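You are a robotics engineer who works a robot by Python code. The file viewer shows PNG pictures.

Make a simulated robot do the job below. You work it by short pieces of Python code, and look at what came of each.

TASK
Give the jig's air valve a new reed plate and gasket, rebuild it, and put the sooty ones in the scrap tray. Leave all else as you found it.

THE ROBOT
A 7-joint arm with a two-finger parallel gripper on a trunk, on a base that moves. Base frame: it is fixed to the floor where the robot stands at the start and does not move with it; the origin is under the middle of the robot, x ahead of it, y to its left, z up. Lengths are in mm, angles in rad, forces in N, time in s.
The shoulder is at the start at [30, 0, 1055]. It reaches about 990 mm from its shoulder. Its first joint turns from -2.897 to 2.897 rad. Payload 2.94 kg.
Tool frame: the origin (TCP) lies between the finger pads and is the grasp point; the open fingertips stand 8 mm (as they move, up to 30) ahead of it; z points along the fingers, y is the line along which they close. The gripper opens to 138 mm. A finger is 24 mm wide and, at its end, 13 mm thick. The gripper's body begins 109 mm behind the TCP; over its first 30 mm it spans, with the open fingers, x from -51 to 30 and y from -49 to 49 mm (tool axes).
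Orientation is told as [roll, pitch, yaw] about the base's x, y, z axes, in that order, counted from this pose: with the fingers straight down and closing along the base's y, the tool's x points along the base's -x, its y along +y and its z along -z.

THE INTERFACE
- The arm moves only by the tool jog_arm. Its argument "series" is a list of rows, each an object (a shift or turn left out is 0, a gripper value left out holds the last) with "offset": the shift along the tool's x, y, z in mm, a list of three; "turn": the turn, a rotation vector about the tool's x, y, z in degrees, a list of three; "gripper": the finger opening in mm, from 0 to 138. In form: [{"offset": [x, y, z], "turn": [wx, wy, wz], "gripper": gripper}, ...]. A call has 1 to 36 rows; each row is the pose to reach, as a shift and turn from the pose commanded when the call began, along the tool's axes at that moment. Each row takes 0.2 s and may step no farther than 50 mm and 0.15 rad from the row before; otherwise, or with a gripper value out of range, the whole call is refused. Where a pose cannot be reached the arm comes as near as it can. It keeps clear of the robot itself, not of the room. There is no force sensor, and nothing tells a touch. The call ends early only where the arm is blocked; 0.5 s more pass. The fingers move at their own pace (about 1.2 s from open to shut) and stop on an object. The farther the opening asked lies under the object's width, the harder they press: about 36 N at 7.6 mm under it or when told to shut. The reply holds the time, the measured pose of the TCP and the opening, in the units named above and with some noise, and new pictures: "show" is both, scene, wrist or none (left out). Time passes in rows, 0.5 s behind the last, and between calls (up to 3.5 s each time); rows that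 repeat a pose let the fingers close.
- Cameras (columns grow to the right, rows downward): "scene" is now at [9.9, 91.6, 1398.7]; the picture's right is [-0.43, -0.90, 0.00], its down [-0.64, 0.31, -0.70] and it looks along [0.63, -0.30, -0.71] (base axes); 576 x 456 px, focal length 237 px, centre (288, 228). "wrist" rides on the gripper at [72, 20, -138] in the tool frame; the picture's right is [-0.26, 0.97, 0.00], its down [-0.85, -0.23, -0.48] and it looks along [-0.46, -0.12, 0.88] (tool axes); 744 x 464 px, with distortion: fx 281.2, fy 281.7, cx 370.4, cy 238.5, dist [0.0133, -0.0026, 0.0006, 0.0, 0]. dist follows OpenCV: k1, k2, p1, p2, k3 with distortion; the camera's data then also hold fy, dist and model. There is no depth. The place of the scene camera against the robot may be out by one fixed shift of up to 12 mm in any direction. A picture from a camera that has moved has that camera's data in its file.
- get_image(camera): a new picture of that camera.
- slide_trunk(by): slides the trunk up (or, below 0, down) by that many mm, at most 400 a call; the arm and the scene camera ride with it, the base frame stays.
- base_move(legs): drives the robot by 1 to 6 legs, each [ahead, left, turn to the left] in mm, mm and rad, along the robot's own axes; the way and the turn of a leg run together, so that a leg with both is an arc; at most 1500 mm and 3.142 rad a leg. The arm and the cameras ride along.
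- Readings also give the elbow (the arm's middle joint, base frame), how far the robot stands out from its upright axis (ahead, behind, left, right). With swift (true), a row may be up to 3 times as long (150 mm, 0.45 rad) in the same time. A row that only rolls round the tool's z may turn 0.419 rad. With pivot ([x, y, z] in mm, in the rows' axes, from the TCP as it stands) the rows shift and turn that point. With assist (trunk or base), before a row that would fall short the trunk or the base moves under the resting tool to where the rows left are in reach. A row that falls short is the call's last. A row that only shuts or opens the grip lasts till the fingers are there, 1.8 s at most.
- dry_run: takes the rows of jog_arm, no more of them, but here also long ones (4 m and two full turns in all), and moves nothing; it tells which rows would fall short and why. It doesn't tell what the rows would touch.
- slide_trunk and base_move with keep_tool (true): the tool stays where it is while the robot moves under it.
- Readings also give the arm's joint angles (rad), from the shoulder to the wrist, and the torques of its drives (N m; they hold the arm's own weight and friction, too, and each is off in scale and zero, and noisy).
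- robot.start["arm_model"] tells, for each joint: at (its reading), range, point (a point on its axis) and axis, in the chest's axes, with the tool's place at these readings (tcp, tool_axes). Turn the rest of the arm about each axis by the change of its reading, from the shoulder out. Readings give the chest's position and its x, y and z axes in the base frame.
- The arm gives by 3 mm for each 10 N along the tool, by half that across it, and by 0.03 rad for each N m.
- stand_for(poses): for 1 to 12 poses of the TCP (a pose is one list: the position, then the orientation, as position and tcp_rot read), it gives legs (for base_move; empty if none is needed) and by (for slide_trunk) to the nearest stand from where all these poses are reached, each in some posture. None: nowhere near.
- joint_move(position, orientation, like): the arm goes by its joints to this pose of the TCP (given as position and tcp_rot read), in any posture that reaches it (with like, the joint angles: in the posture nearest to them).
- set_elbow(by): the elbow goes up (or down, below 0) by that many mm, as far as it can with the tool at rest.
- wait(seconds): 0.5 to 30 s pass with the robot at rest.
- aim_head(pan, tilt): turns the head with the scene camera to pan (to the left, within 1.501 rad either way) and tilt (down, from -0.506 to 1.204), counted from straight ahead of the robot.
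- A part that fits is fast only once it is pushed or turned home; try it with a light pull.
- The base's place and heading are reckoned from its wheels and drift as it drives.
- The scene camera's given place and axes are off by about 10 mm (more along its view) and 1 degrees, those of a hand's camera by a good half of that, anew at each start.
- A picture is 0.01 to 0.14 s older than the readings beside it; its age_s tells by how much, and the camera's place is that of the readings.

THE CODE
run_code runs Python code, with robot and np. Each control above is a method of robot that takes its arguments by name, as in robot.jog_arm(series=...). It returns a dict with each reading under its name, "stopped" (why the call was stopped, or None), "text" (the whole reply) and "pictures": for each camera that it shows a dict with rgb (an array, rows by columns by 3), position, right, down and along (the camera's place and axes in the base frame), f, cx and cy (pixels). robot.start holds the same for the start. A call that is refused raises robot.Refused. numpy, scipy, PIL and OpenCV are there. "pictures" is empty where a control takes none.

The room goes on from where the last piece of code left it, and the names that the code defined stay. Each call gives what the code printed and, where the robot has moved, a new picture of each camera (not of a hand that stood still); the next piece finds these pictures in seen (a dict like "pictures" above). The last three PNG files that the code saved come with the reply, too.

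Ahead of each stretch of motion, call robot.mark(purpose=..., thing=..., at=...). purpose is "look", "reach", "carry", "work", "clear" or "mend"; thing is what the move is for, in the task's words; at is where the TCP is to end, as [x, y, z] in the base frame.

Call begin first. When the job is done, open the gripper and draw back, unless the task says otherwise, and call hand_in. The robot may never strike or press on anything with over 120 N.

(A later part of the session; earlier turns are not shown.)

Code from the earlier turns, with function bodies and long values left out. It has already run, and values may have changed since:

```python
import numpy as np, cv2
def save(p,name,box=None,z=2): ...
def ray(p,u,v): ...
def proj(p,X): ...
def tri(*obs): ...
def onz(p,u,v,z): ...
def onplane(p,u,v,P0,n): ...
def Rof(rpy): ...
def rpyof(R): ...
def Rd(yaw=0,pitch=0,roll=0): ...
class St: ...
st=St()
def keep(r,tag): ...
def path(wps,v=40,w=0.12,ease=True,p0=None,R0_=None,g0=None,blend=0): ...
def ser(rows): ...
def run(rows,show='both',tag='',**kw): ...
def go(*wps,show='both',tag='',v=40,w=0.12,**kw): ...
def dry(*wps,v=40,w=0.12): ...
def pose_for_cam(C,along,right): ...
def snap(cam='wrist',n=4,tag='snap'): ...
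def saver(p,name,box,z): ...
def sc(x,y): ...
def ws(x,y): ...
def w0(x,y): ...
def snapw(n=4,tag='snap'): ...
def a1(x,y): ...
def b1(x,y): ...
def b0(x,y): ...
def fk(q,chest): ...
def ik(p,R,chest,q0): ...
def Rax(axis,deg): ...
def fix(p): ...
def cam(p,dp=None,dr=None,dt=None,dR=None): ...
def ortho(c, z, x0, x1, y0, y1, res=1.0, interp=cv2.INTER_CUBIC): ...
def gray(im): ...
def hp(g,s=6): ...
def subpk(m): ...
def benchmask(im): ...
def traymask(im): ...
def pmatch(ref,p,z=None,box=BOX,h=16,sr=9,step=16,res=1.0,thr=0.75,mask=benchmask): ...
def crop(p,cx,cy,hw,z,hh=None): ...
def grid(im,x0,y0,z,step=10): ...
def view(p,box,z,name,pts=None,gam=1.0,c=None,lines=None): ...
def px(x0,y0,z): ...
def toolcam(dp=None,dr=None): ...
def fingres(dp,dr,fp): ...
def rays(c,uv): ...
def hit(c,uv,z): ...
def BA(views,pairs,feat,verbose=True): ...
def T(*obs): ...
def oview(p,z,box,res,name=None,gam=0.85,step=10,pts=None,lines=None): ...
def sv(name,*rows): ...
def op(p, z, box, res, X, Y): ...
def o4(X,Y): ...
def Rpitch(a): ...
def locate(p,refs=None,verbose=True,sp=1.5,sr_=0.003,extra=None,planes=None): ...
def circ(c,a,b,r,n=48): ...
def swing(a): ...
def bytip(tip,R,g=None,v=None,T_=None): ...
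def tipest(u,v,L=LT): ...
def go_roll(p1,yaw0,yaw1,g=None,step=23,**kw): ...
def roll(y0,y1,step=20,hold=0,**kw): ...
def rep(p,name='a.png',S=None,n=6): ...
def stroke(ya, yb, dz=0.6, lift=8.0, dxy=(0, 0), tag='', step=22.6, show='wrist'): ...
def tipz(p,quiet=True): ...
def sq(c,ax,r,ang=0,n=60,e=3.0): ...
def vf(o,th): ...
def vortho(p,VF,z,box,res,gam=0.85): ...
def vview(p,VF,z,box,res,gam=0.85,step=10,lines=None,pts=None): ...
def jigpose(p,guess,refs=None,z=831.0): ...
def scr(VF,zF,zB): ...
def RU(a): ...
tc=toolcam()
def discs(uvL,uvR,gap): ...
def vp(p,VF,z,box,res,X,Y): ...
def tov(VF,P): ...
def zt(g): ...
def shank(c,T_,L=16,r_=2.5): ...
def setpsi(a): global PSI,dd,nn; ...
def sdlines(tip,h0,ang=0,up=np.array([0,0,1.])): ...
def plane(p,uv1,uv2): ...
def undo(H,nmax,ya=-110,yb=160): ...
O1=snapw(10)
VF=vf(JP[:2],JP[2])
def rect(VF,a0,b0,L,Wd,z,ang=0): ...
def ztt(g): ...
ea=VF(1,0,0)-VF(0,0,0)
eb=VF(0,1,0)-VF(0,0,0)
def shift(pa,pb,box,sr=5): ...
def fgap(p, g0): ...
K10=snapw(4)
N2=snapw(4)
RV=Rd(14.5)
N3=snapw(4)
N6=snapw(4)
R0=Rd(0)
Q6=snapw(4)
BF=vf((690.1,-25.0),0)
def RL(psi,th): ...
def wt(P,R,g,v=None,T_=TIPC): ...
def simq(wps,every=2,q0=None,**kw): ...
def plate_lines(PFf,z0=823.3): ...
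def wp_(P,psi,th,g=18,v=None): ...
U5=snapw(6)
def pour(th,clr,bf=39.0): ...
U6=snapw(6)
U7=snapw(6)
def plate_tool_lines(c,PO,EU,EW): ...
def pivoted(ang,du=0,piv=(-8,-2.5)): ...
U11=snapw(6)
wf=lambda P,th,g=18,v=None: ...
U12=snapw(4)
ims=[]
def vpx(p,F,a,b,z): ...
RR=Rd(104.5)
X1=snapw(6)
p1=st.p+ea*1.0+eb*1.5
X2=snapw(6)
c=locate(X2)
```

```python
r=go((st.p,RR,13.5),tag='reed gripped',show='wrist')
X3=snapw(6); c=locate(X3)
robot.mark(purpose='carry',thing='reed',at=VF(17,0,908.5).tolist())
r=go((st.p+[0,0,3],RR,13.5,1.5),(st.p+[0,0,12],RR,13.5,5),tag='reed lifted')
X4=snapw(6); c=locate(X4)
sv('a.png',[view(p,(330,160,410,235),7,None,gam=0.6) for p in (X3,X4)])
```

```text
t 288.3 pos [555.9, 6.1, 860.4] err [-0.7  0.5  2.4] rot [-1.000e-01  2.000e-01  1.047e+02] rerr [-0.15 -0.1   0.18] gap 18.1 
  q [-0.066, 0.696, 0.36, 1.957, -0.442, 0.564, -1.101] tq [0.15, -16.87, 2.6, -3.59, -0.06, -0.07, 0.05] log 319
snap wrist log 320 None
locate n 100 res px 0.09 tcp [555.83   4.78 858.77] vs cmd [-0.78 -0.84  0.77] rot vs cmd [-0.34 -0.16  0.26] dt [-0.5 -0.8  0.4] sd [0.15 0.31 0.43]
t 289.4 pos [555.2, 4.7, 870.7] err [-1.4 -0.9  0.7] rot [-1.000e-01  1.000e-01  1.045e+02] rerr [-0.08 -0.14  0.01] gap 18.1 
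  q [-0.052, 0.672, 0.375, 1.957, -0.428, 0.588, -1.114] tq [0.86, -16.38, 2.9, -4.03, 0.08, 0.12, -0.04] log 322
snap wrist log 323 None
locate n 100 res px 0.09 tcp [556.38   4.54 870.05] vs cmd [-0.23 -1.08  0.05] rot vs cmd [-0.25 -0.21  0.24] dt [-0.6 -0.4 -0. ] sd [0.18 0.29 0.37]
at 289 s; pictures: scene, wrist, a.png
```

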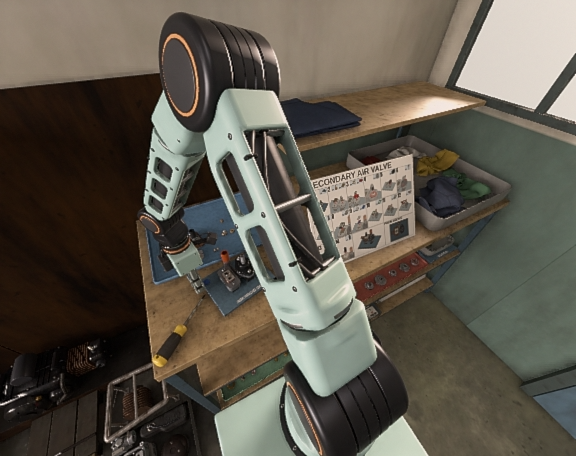

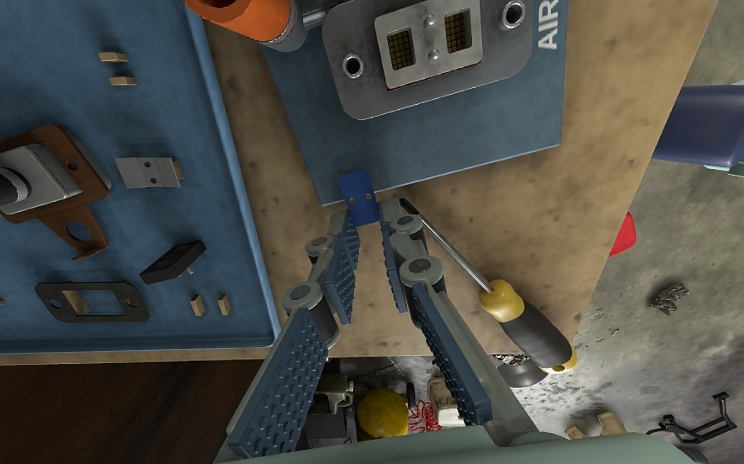

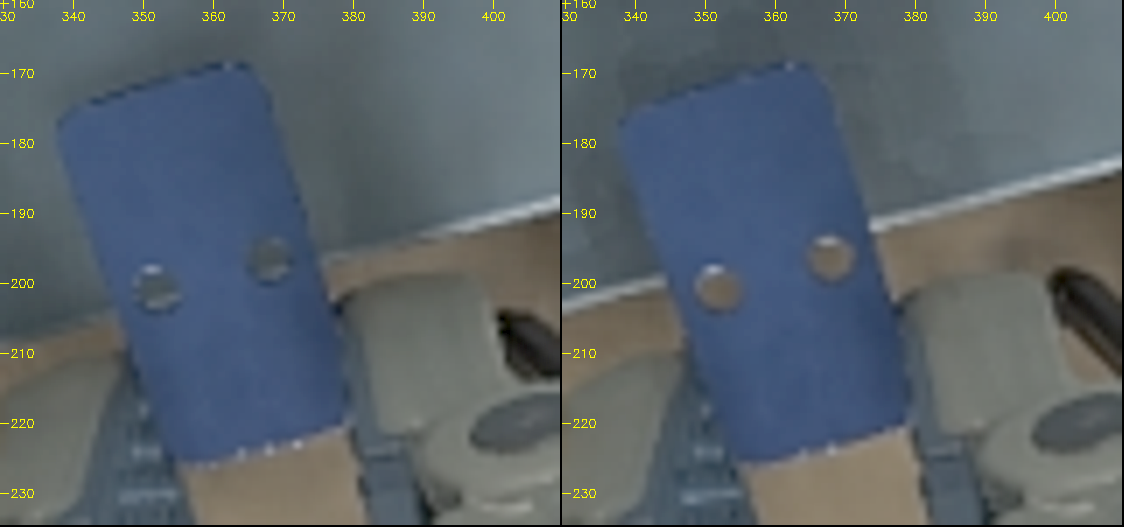

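```python
pins=lambda a,b,z0=879.1,z1=887.0:[np.array([VF(a,b+s*5.0,z0),VF(a,b+s*5.0,z1)]) for s in (-1,1)]
ims=[vview(p,VF,879.1,(-22,22,-18,18),11,gam=0.7,lines=[rect(VF,0.6,0,37.3,23.3,879.1)]+pins(0.6,0)) for p in (N6,X4,U5)]
ims2=[vview(p,VF,879.1,(-22,22,-18,18),11,gam=0.7,lines=[rect(VF,0.6,0,37.3,23.3,879.1)]+pins(0.6,0)) for p in (X1,U7,U11)]
sv('a.png',ims,ims2)
def intool(uv,z):
    d=rays(tc,uv)[0]; return tc['position']+d*((z-tc['position'][2])/d[2])
for uv in ((352,200.8),(367.9,196.6)): print(intool(uv,25.0).round(2))
```

```text
[16.99 -5.4  25.  ]
[17.07  4.57 25.  ]
at 289 s; pictures: a.png
```

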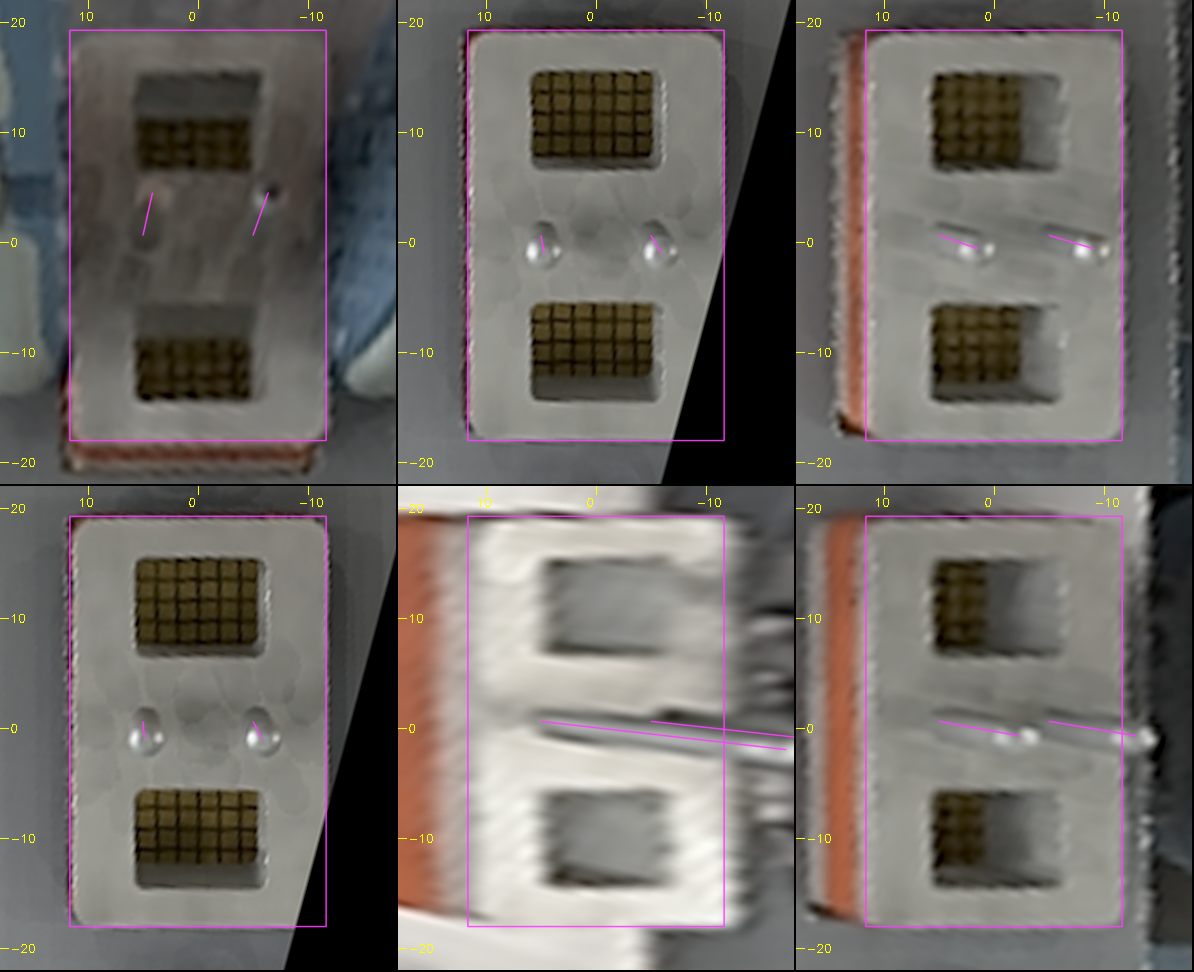

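```python
HOLE=np.array([17.03,-0.42,25.0]); PIN=VF(0.5,-0.1,0)
def wh(a,b,z,g=13.5,v=None,R=None): return wt(VF(a,b,z),RV if R is None else R,g,v,T_=HOLE)
r=go((VF(44,76,895),Rd(92),13.5),(VF(36,52,922),Rd(62),13.5),(VF(24,16,926),Rd(28),13.5),wh(1.3,1.5,897,v=10),wh(1.3,0.8,893,v=3),wh(1.3,0.8,889.8,v=1.6),tag='reed over pins',w=0.125)
X5=snapw(8); c=locate(X5); print('holes',tov(VF,c['tcp']+c['R']@HOLE).round(2),shift(X4,X5,(342,180,376,215),5))
zz=(c['tcp']+c['R']@HOLE)[2]
sv('a.png',[view(X5,(330,160,410,235),9,None,gam=0.6,lines=pins(0.5,-0.1))])
```

```text
t 293.3 pos [548.9, -81.0, 916.1] err [-0.8 -0.9  1.3] rot [ 0.1 -0.2 14.6] rerr [ 0.15 -0.14  0.05] gap 18.1 
  q [-0.129, 0.485, 0.047, 2.058, -0.035, 0.599, -0.058] tq [0.17, -15.04, 1.02, -4.18, -0.01, -0.03, -0.03] log 325
snap wrist log 326 None
locate n 1130 res px 0.07 tcp [548.66 -81.55 915.75] vs cmd [-1.03 -1.42  0.95] rot vs cmd [0.1  0.06 0.12] dt [ 1.6  0.8 -0.7] sd [0.12 0.18 0.11]
holes [-7.0000e-02 -3.0000e-01  8.9076e+02] (np.float32(0.97), np.float32(4.45), 0.34)
at 293 s; pictures: scene, wrist, a.png
```

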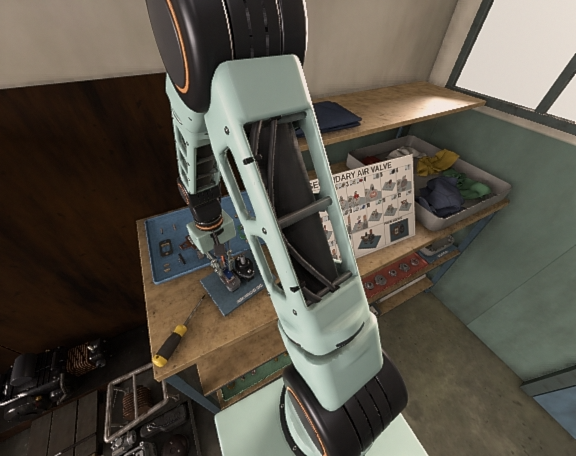

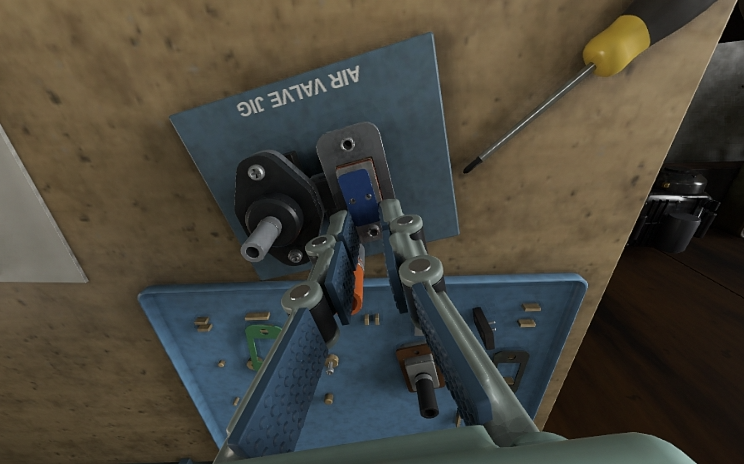

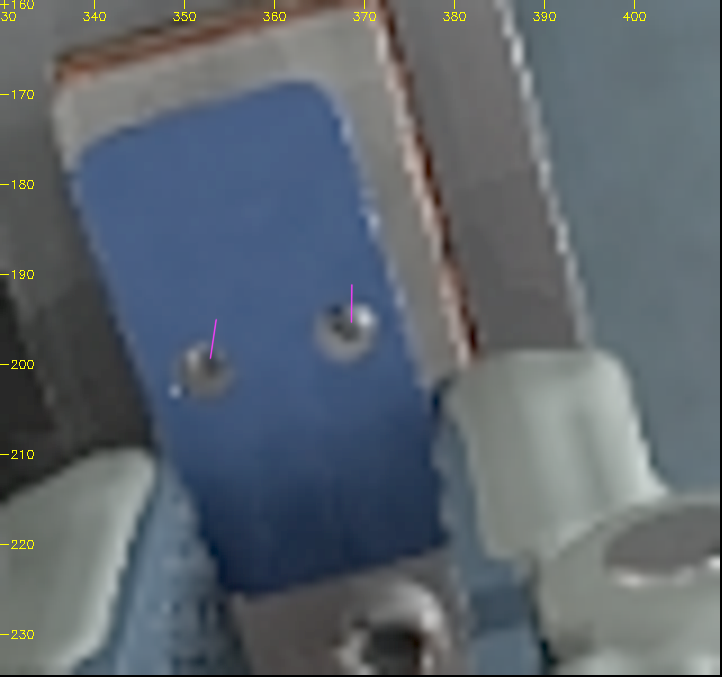

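```python
r=go((st.p+ea*0.7+eb*0.15+[0,0,-1.2],RV,13.5,0.7),(st.p+ea*0.7+eb*0.15+[0,0,-3.4],RV,13.5,0.8),tag='reed on tips')
X6=snapw(8); c=locate(X6); print('holes',tov(VF,c['tcp']+c['R']@HOLE).round(2))
sv('a.png',[view(p,(330,160,400,235),8,None,gam=0.6,lines=l) for p,l in ((X6,None),(X6,pins(0.5,-0.1)))])
```

```text
t 294.6 pos [549.9, -81.1, 912.7] err [-0.4 -1.3  1.3] rot [ 0.1 -0.2 14.6] rerr [ 0.15 -0.14  0.05] gap 18.1 
  q [-0.131, 0.494, 0.047, 2.056, -0.037, 0.59, -0.056] tq [0.72, -15.59, 1.15, -3.79, 0.12, -0.06, -0.05] log 328
snap wrist log 329 None
locate n 1109 res px 0.07 tcp [549.14 -80.92 911.91] vs cmd [-1.19 -1.11  0.51] rot vs cmd [0.09 0.07 0.16] dt [ 1.   0.1 -1.4] sd [0.12 0.18 0.11]
holes [5.5000e-01 1.7000e-01 8.8693e+02]
at 295 s; pictures: scene, wrist, a.png
```

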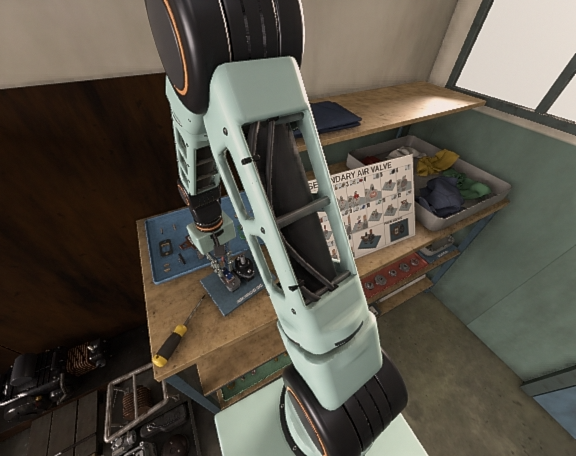

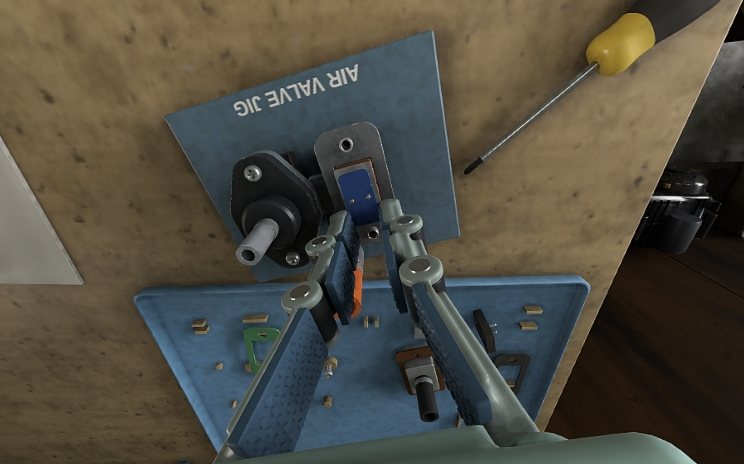

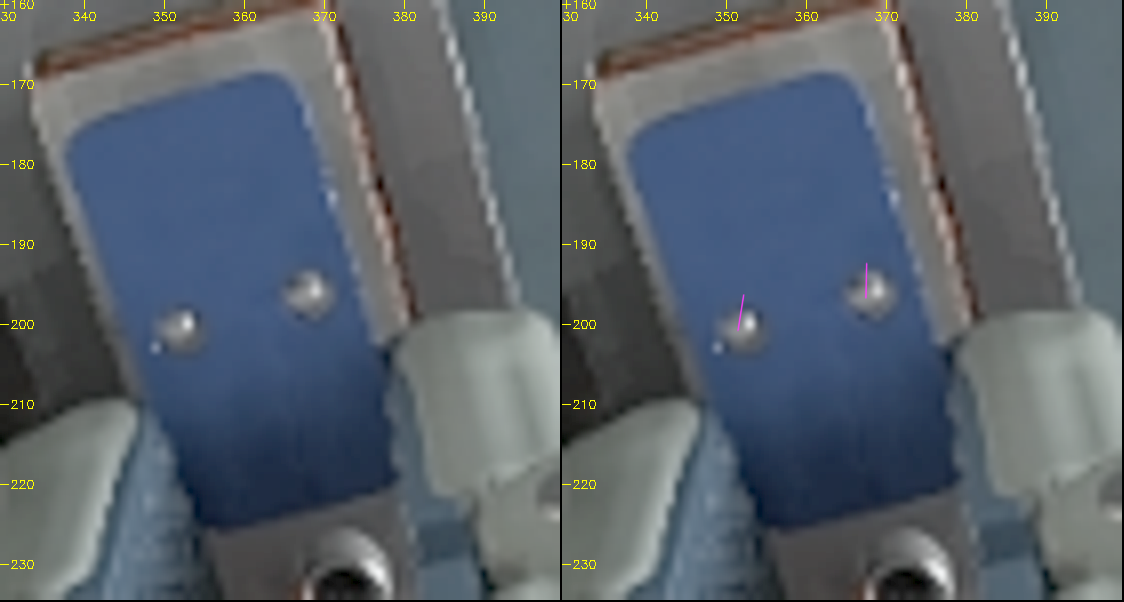

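```python
p1=st.p+[0,0,-2.9]
r=go((p1,RV,13.5,0.8),tag='reed down',show='wrist')
X7=snapw(6); c=locate(X7); print('holes',tov(VF,c['tcp']+c['R']@HOLE).round(2))
sv('a.png',[view(p,(330,160,400,235),8,None,gam=0.6,lines=l) for p,l in ((X7,None),(X7,pins(0.5,-0.1)))])
```

```text
t 295.4 pos [549.1, -81.1, 909.7] err [-1.2 -1.3  1.2] rot [ 0.1 -0.2 14.6] rerr [ 0.15 -0.14  0.05] gap 18.1 
  q [-0.131, 0.499, 0.045, 2.058, -0.037, 0.585, -0.056] tq [0.06, -15.53, 0.89, -3.74, -0.05, -0.02, 0.02] log 330
snap wrist log 331 None
locate n 1106 res px 0.07 tcp [548.98 -81.13 910.25] vs cmd [-1.36 -1.32  1.75] rot vs cmd [0.11 0.06 0.15] dt [ 0.7  1.6 -1.1] sd [0.12 0.18 0.11]
holes [3.4000e-01 2.0000e-02 8.8526e+02]
at 295 s; pictures: scene, wrist, a.png
```

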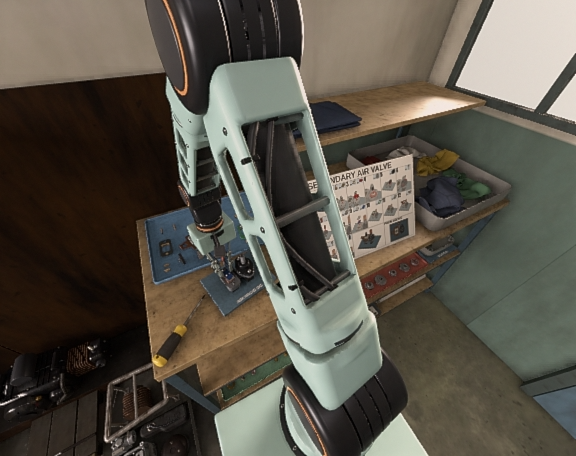

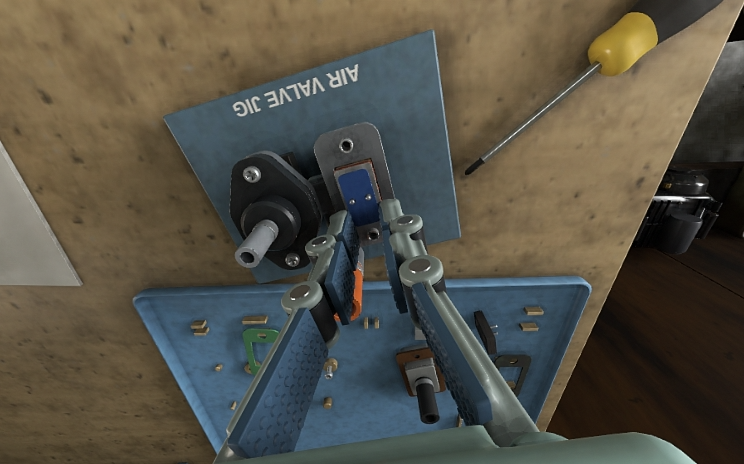

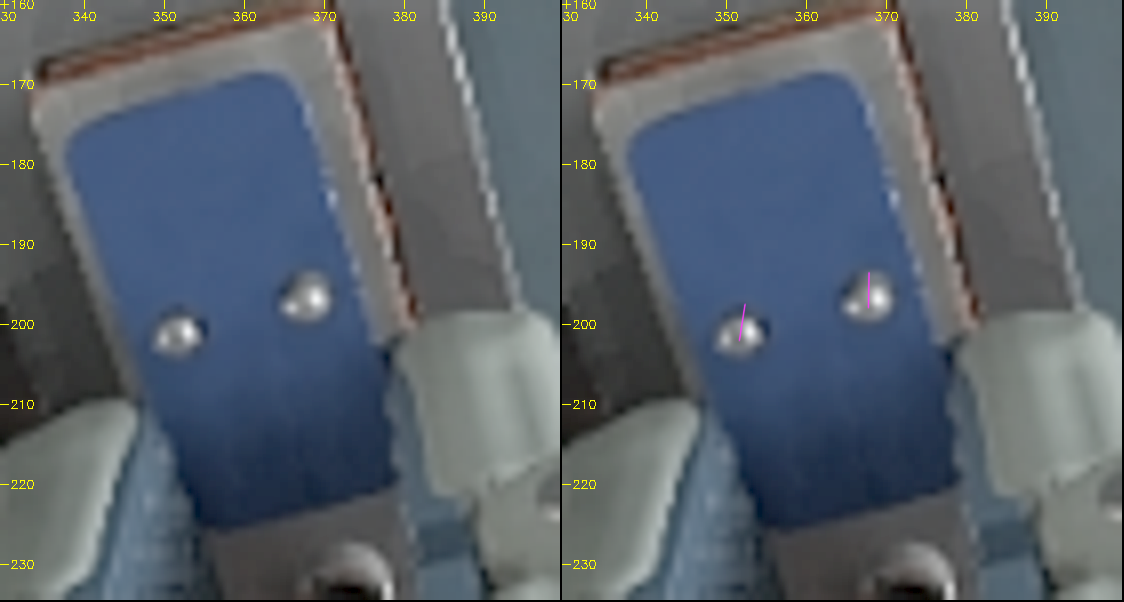

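```python
p1=st.p+[0,0,-1.2]
robot.mark(purpose='clear',thing='reed',at=(p1+[0,0,14]).tolist())
r=go((p1,RV,13.5),(p1,RV,13.5),(p1,RV,25),(p1+[0,0,13],RV,25,7),tag='reed released')
X8=snapw(6); c=locate(X8)
sv('a.png',[vview(X8,VF,880.2,(-25,25,-20,20),12,gam=0.7,lines=[rect(VF,0.5,-0.1,34,18,880.2)]+pins(0.5,-0.1,880.2)),vview(X8,VF,880.2,(-25,25,-20,20),12,gam=0.7)])
```

```text
t 297.0 pos [549.1, -82.1, 921.9] err [-1.2 -2.3  1.6] rot [ 0.1 -0.2 14.6] rerr [ 0.15 -0.14  0.05] gap 25.4 
  q [-0.129, 0.473, 0.049, 2.054, -0.035, 0.613, -0.058] tq [0.57, -15.14, 1.35, -4.01, 0.04, 0.05, -0.02] log 333
snap wrist log 334 None
locate n 1151 res px 0.07 tcp [549.27 -80.99 920.44] vs cmd [-1.06 -1.18  0.14] rot vs cmd [0.09 0.04 0.15] dt [ 0.3 -0.5 -1. ] sd [0.12 0.18 0.11]
at 297 s; pictures: scene, wrist, a.png
```

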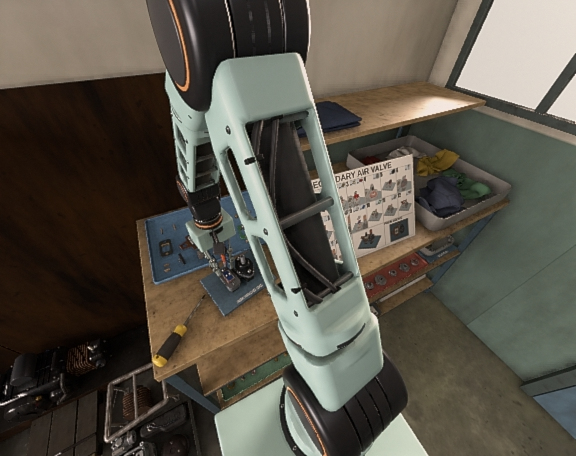

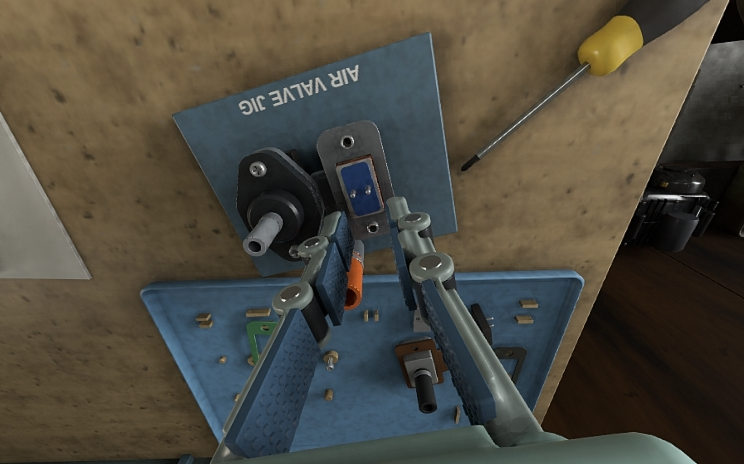

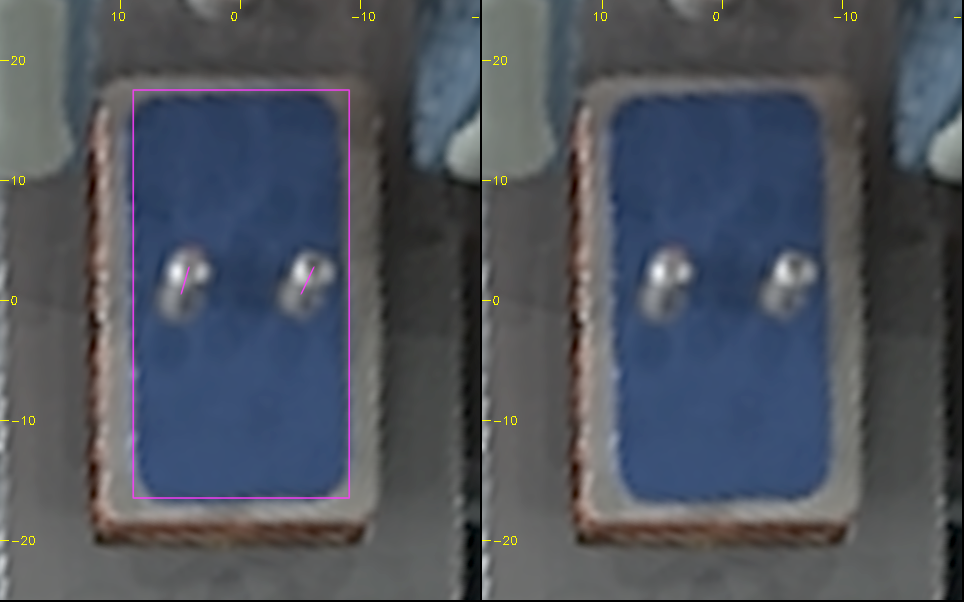

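```python
SG=np.array([691.0,-25.9,856.4])
robot.mark(purpose='reach',thing='stopper',at=SG.tolist())
r=go((VF(24,15,936),Rd(13),26),(VF(65,28,940),Rd(9),26),((668,-27,902),Rd(3),26,30),(SG+[0.3,0.7,22],R0,26,18),(SG+[0.9,0.7,10],R0,26,6),tag='over stopper B')
Y1=snapw(6); c=locate(Y1); print(tov(BF,c['tcp']).round(2))
sv('a.png',[vview(Y1,BF,831.8,(-28,28,-22,22),12,gam=0.7,lines=[rect(BF,0.9,-0.9,10.4,18,831.8)])])
```

```text
t 299.6 pos [690.7, -25.3, 867.1] err [-1.2 -0.1  0.7] rot [0.1 0.1 0.1] rerr [0.11 0.11 0.06] gap 25.4 
  q [-0.229, 0.88, -0.007, 1.461, 0.012, 0.805, 0.213] tq [0.17, -21.82, 0.53, -5.16, 0.02, -0.04, -0.01] log 336
snap wrist log 337 None
locate n 275 res px 0.1 tcp [690.09 -25.35 866.99] vs cmd [-1.81 -0.15  0.59] rot vs cmd [0.15 0.26 0.02] dt [ 0.5  0.9 -0.8] sd [0.19 0.17 0.27]
[-1.0000e-02 -3.5000e-01  8.6699e+02]
at 300 s; pictures: scene, wrist, a.png
```

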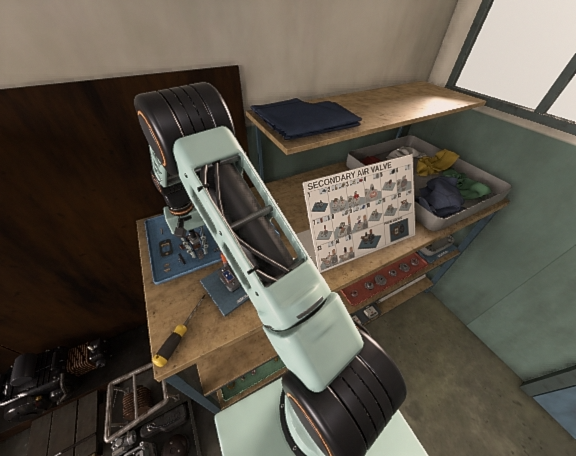

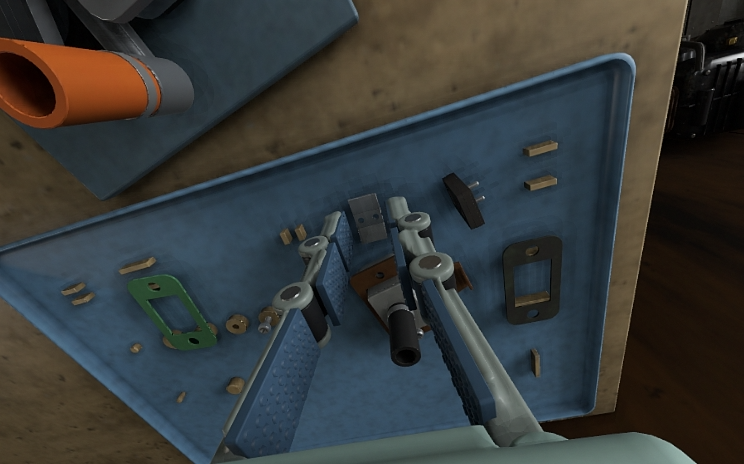

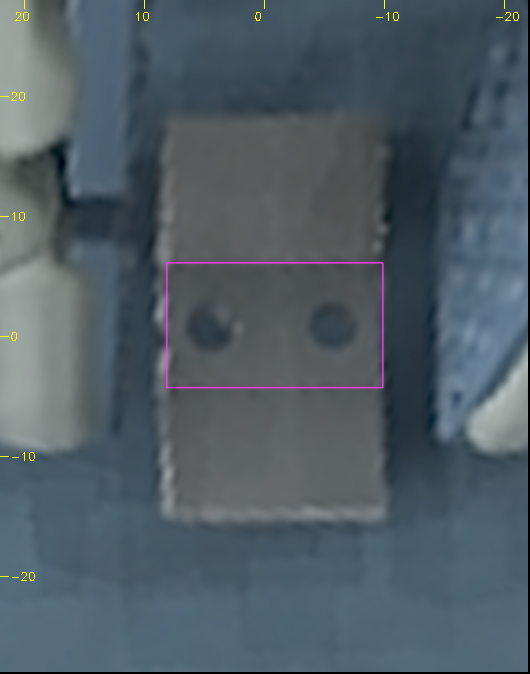

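```python
p1=st.p+[0.8,-0.2,-10.3]
r=go((p1+[0,0,3],R0,26,4),(p1,R0,26,2),(p1,R0,13.5),tag='stopper gripped',show='wrist')
Y2=snapw(6); c=locate(Y2); print(tov(BF,c['tcp']).round(2))
sv('a.png',[view(p,(335,185,405,255),8,None,gam=0.6) for p in (Y2,Q6)])
```

```text
t 301.0 pos [690.9, -28.3, 856.8] err [-1.8 -2.9  0.7] rot [0.2 0.1 0.1] rerr [0.23 0.11 0.06] gap 18.1 
  q [-0.225, 0.899, -0.007, 1.457, 0.012, 0.787, 0.209] tq [0.51, -21.35, 0.69, -5.02, 0.04, -0.11, -0.04] log 338
snap wrist log 339 None
locate n 215 res px 0.11 tcp [691.06 -26.74 856.51] vs cmd [-1.64 -1.34  0.41] rot vs cmd [0.18 0.24 0.05] dt [ 0.4  1.2 -1.2] sd [0.16 0.17 0.26]
[  0.96  -1.74 856.51]
at 301 s; pictures: scene, wrist, a.png
```

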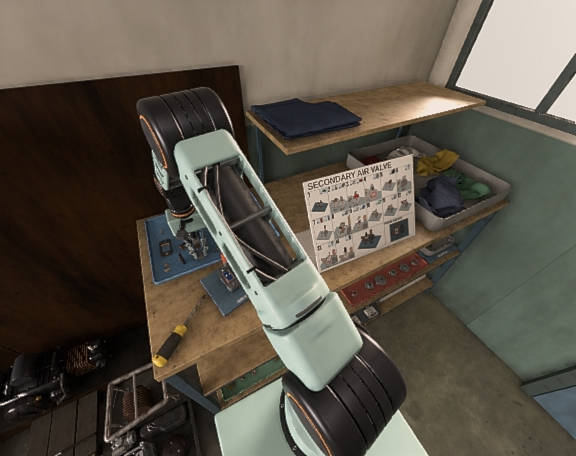

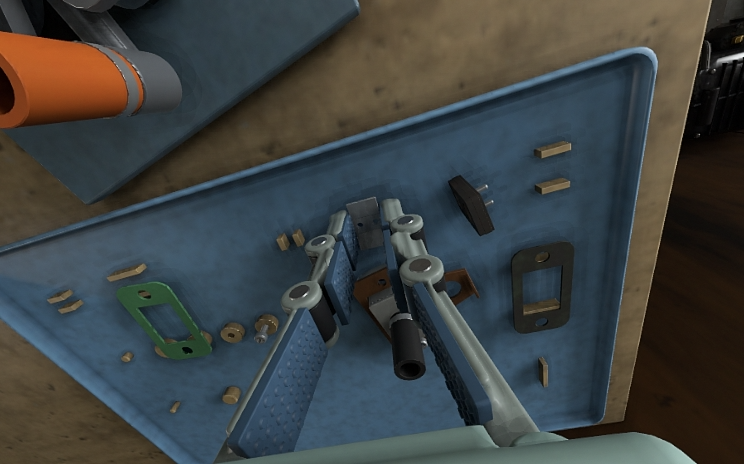

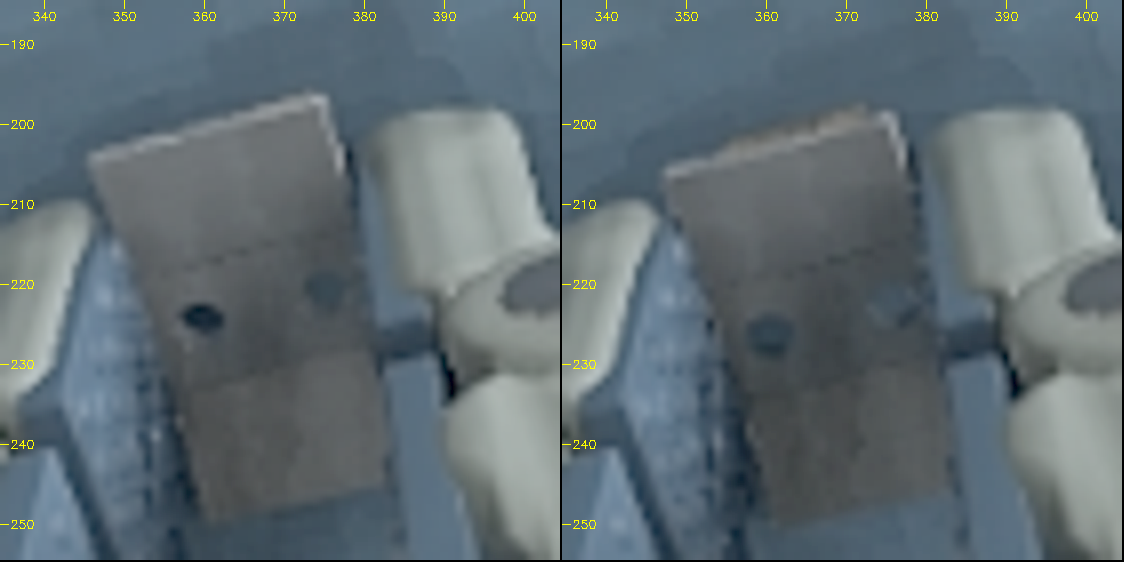

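```python
hs=[intool(uv,25.6) for uv in ((359.7,224.2),(375.2,220.6))]; print(np.round(hs,2)); HOLE=np.mean(hs,0)
robot.mark(purpose='carry',thing='stopper',at=VF(0.5,0,909.5).tolist())
r=go((st.p+[0,0,8],R0,13.5,4),((680,-26,890),Rd(2),13.5,20),(VF(75,30,932),Rd(9),13.5,32),(VF(20,12,936),Rd(13.5),13.5,28),wh(2.5,2,901,v=14),wh(1.7,0.9,894,v=4),wh(1.7,0.9,890.2,v=1.9),tag='stopper over pins')
Y3=snapw(8); c=locate(Y3); print('holes',tov(VF,c['tcp']+c['R']@HOLE).round(2))
sv('a.png',[view(Y3,(335,185,405,255),8,None,gam=0.6,lines=l) for l in (None,pins(0.4,-0.1))])
```

```text
[[ 0.51 -5.34 25.6 ]
 [ 0.38  4.76 25.6 ]]
t 304.6 pos [532.5, -84.5, 916.6] err [-1.5 -0.3  0.8] rot [-0.1  0.2 14.3] rerr [-0.1   0.15 -0.18] gap 18.1 
  q [-0.127, 0.456, 0.047, 2.107, -0.037, 0.583, -0.051] tq [0.33, -14.85, 0.94, -4.08, -0.01, 0.08, 0.03] log 341
snap wrist log 342 None
locate n 1231 res px 0.06 tcp [532.89 -84.98 916.57] vs cmd [-1.14 -0.77  0.77] rot vs cmd [-0.04  0.32 -0.14] dt [0.5 0.9 0.2] sd [0.12 0.17 0.11]
holes [2.6000e-01 4.6000e-01 8.9098e+02]
at 305 s; pictures: scene, wrist, a.png
```

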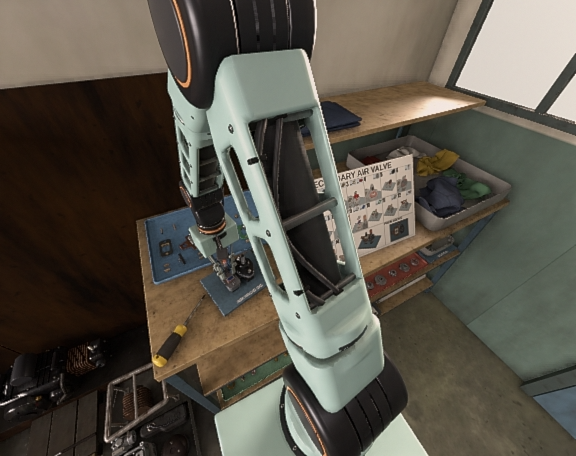

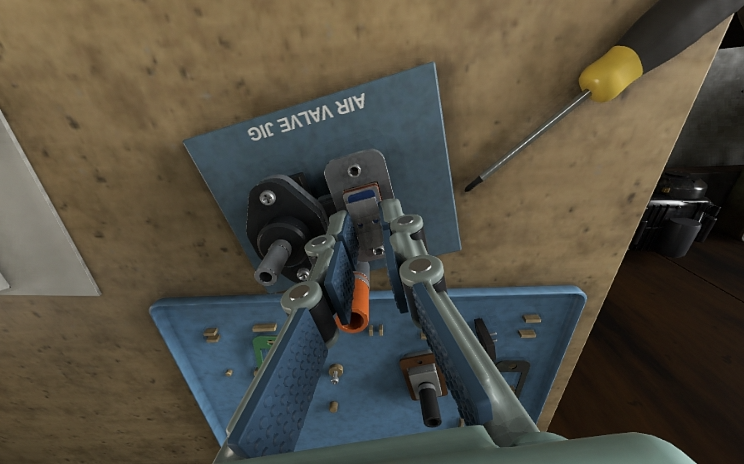

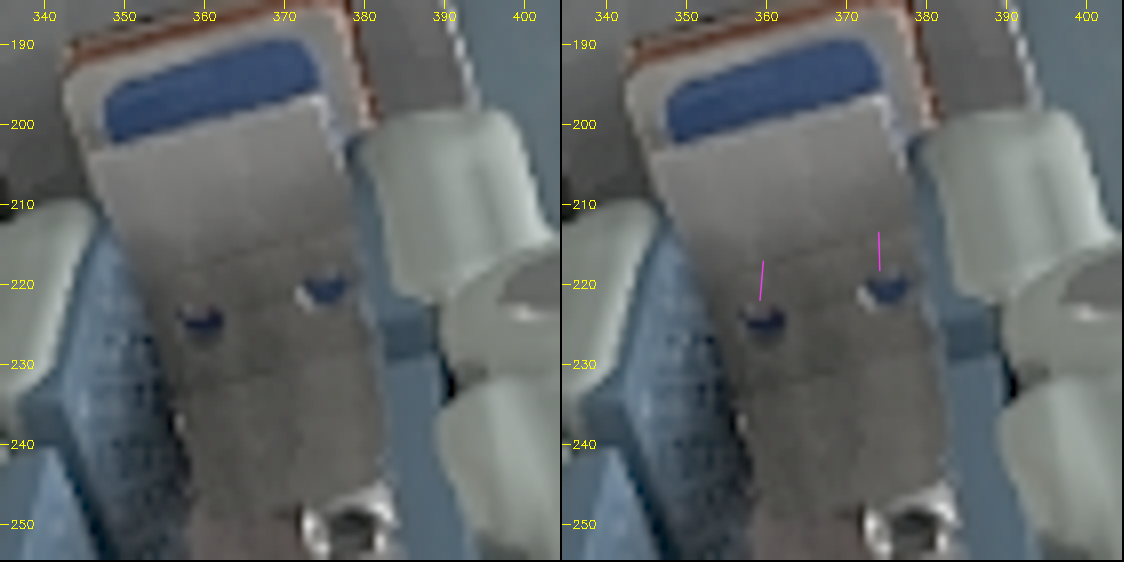

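```python
p1=st.p+ea*0.25-eb*0.55
r=go((p1+[0,0,-1.3],RV,13.5,0.7),(p1+[0,0,-4.2],RV,13.5,0.8),tag='stopper on tips')
Y4=snapw(8); c=locate(Y4); print('holes',tov(VF,c['tcp']+c['R']@HOLE).round(2))
sv('a.png',[view(Y4,(335,185,405,255),8,None,gam=0.6,lines=l) for l in (None,pins(0.4,-0.1))])
```

```text
t 306.2 pos [534.7, -85.6, 913.2] err [ 0.3 -0.9  1.6] rot [-0.1  0.1 14.3] rerr [-0.07  0.04 -0.18] gap 18.1 
  q [-0.126, 0.463, 0.047, 2.11, -0.038, 0.571, -0.052] tq [0.13, -15.02, 0.7, -3.33, -0.07, 0.03, 0.05] log 344
snap wrist log 345 None
locate n 1200 res px 0.07 tcp [533.03 -86.14 913.04] vs cmd [-1.38 -1.46  1.44] rot vs cmd [-0.02  0.3  -0.15] dt [ 1.  -0.6  1. ] sd [0.11 0.17 0.11]
holes [ 1.1000e-01 -6.9000e-01  8.8745e+02]
at 306 s; pictures: scene, wrist, a.png
```

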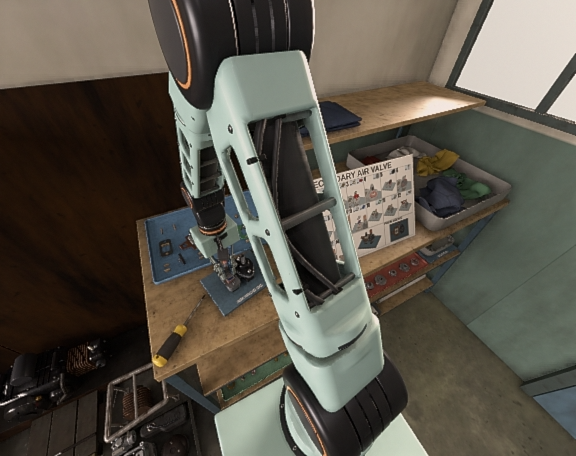

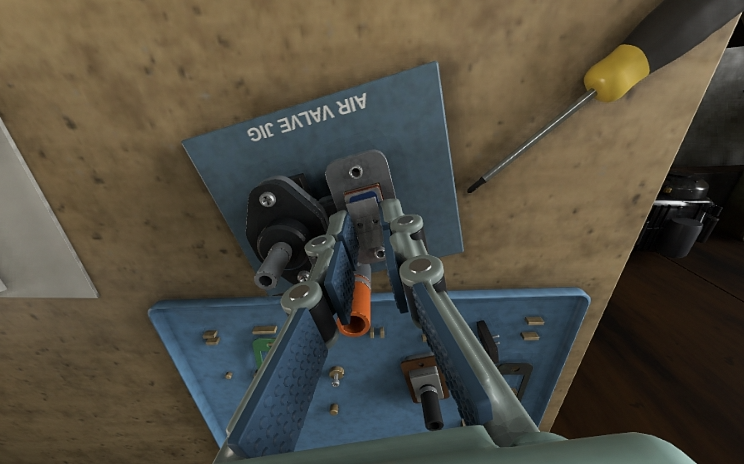

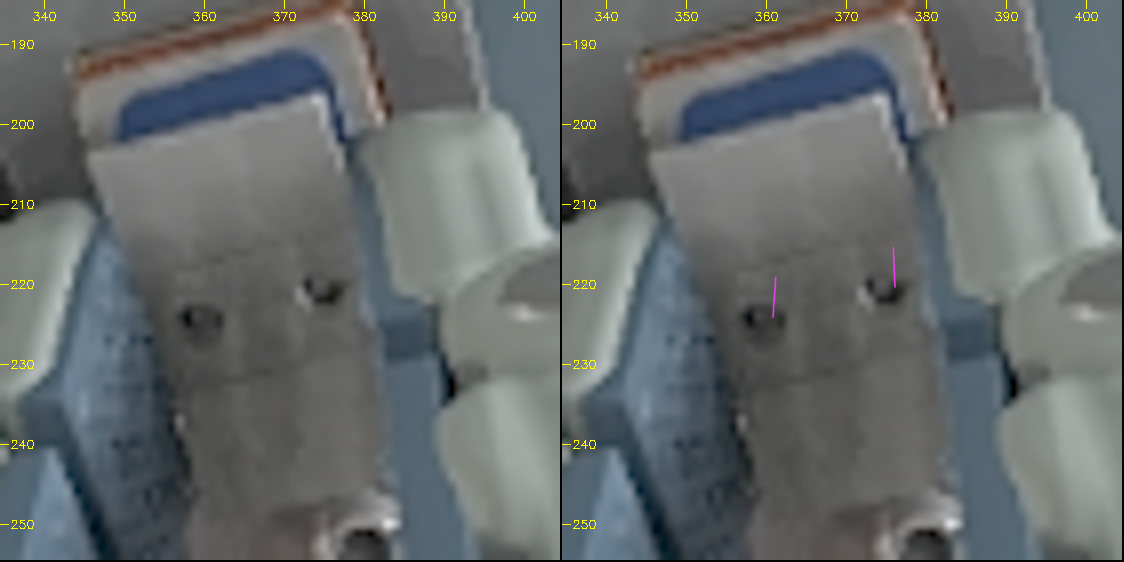

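```python
p1=st.p+ea*0.15+eb*0.4
r=go((p1+[0,0,-0.6],RV,13.5,0.7),(p1+[0,0,-4.0],RV,13.5,0.9),tag='stopper down')
Y5=snapw(8); c=locate(Y5); print('holes',tov(VF,c['tcp']+c['R']@HOLE).round(2),'tips',c['tcp'][2]-ztt(18))
sv('a.png',[view(Y5,(335,185,405,255),8,None,gam=0.6,lines=l) for l in (None,pins(0.4,-0.1))])
```

```text
t 307.6 pos [533.5, -84.6, 909.7] err [-1.  -0.3  2.1] rot [ 0.1  0.1 14.3] rerr [ 0.04  0.07 -0.18] gap 18.1 
  q [-0.126, 0.473, 0.047, 2.112, -0.038, 0.56, -0.052] tq [0.89, -13.67, 0.96, -3.12, 0.05, -0.1, 0.0] log 347
snap wrist log 348 None
locate n 1144 res px 0.07 tcp [532.78 -85.84 908.72] vs cmd [-1.68 -1.59  1.12] rot vs cmd [ 0.    0.26 -0.12] dt [-0.4  0.5  0.1] sd [0.11 0.16 0.1 ]
holes [-4.0000e-02 -3.4000e-01  8.8312e+02] tips 879.5639334643636
at 308 s; pictures: scene, wrist, a.png
```

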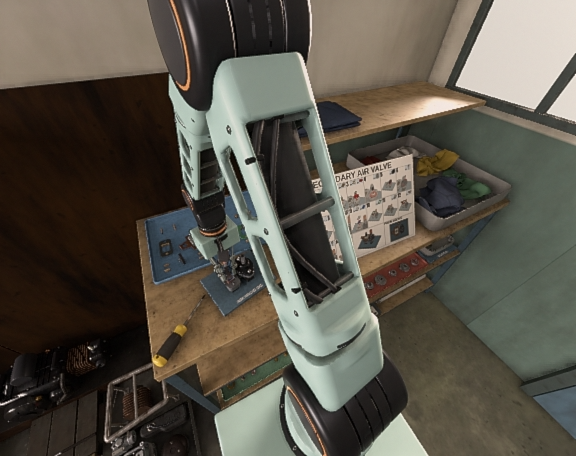

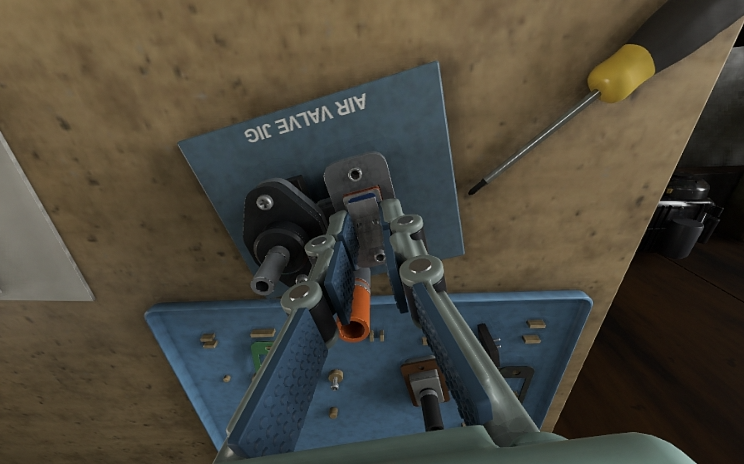

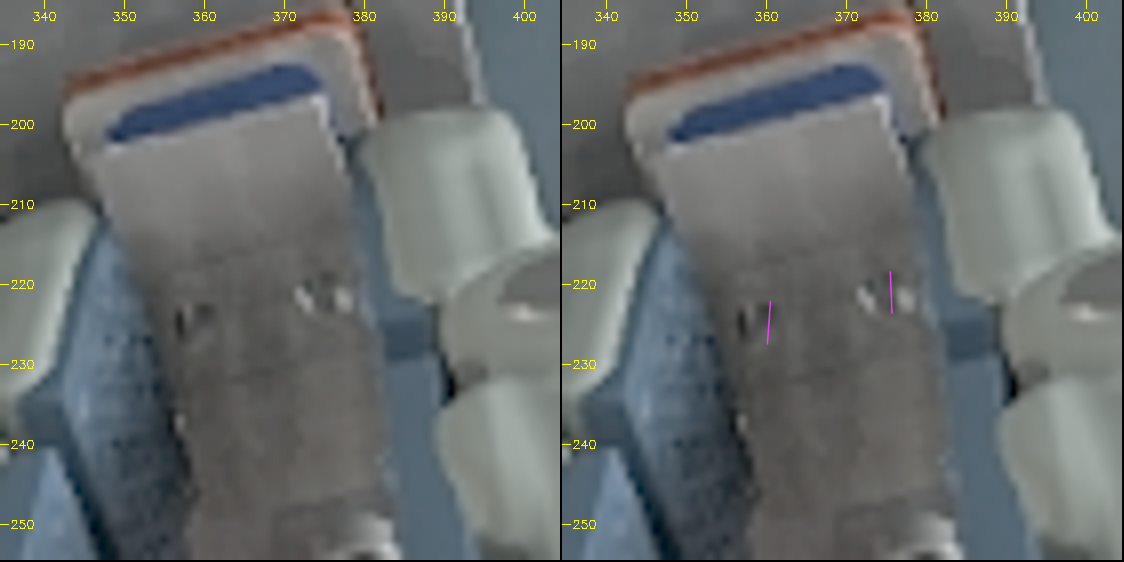

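```python
p1=st.p+[0,0,1.2]
robot.mark(purpose='clear',thing='stopper',at=(p1+[0,0,24]).tolist())
r=go((p1,RV,13.5),(p1,RV,13.5),(p1,RV,27),(p1+[0,0,8],RV,27,8),(p1+[0,0,25],RV,48,17),tag='stopper released')
Y6=snapw(6); c=locate(Y6); print(tov(VF,c['tcp']).round(1),tov(VF,cam(O1)['tcp']).round(1))
sv('a.png',[vview(p,VF,879.1,(-42,42,-24,24),10,gam=0.7,lines=[rect(VF,0,0,37.3,23.3,879.1)]) for p in (Y6,O1)])
GF=vf((732.7,-197.6),-3.8)
sv('b.png',[vview(p,GF,831,(-55,55,-40,40),4.5,gam=0.8,lines=[rect(GF,0,0,78,39.5,831)]) for p in (U5,Q6,K10)],[vview(p,GF,831,(-55,55,-40,40),4.5,gam=0.8,lines=[rect(GF,0,0,78,39.5,831)]) for p in (N2,U6,Y2)])
```

```text
t 309.3 pos [532.0, -86.4, 936.8] err [-2.5 -2.1  3. ] rot [ 0.1  0.1 14.3] rerr [ 0.04  0.07 -0.18] gap 47.6 
  q [-0.117, 0.412, 0.052, 2.103, -0.031, 0.628, -0.061] tq [0.56, -14.09, 1.0, -4.58, 0.04, 0.03, 0.0] log 350
snap wrist log 351 None
locate n 1333 res px 0.06 tcp [533.06 -86.89 934.68] vs cmd [-1.39 -2.64  0.88] rot vs cmd [ 0.07  0.14 -0.13] dt [ 0.9  0.1 -0.7] sd [0.14 0.18 0.13]
[ 5.000e-01 -1.200e+00  9.347e+02] [ 4.000e-01 -1.100e+00  9.348e+02]
at 309 s; pictures: scene, wrist, a.png, b.png
```

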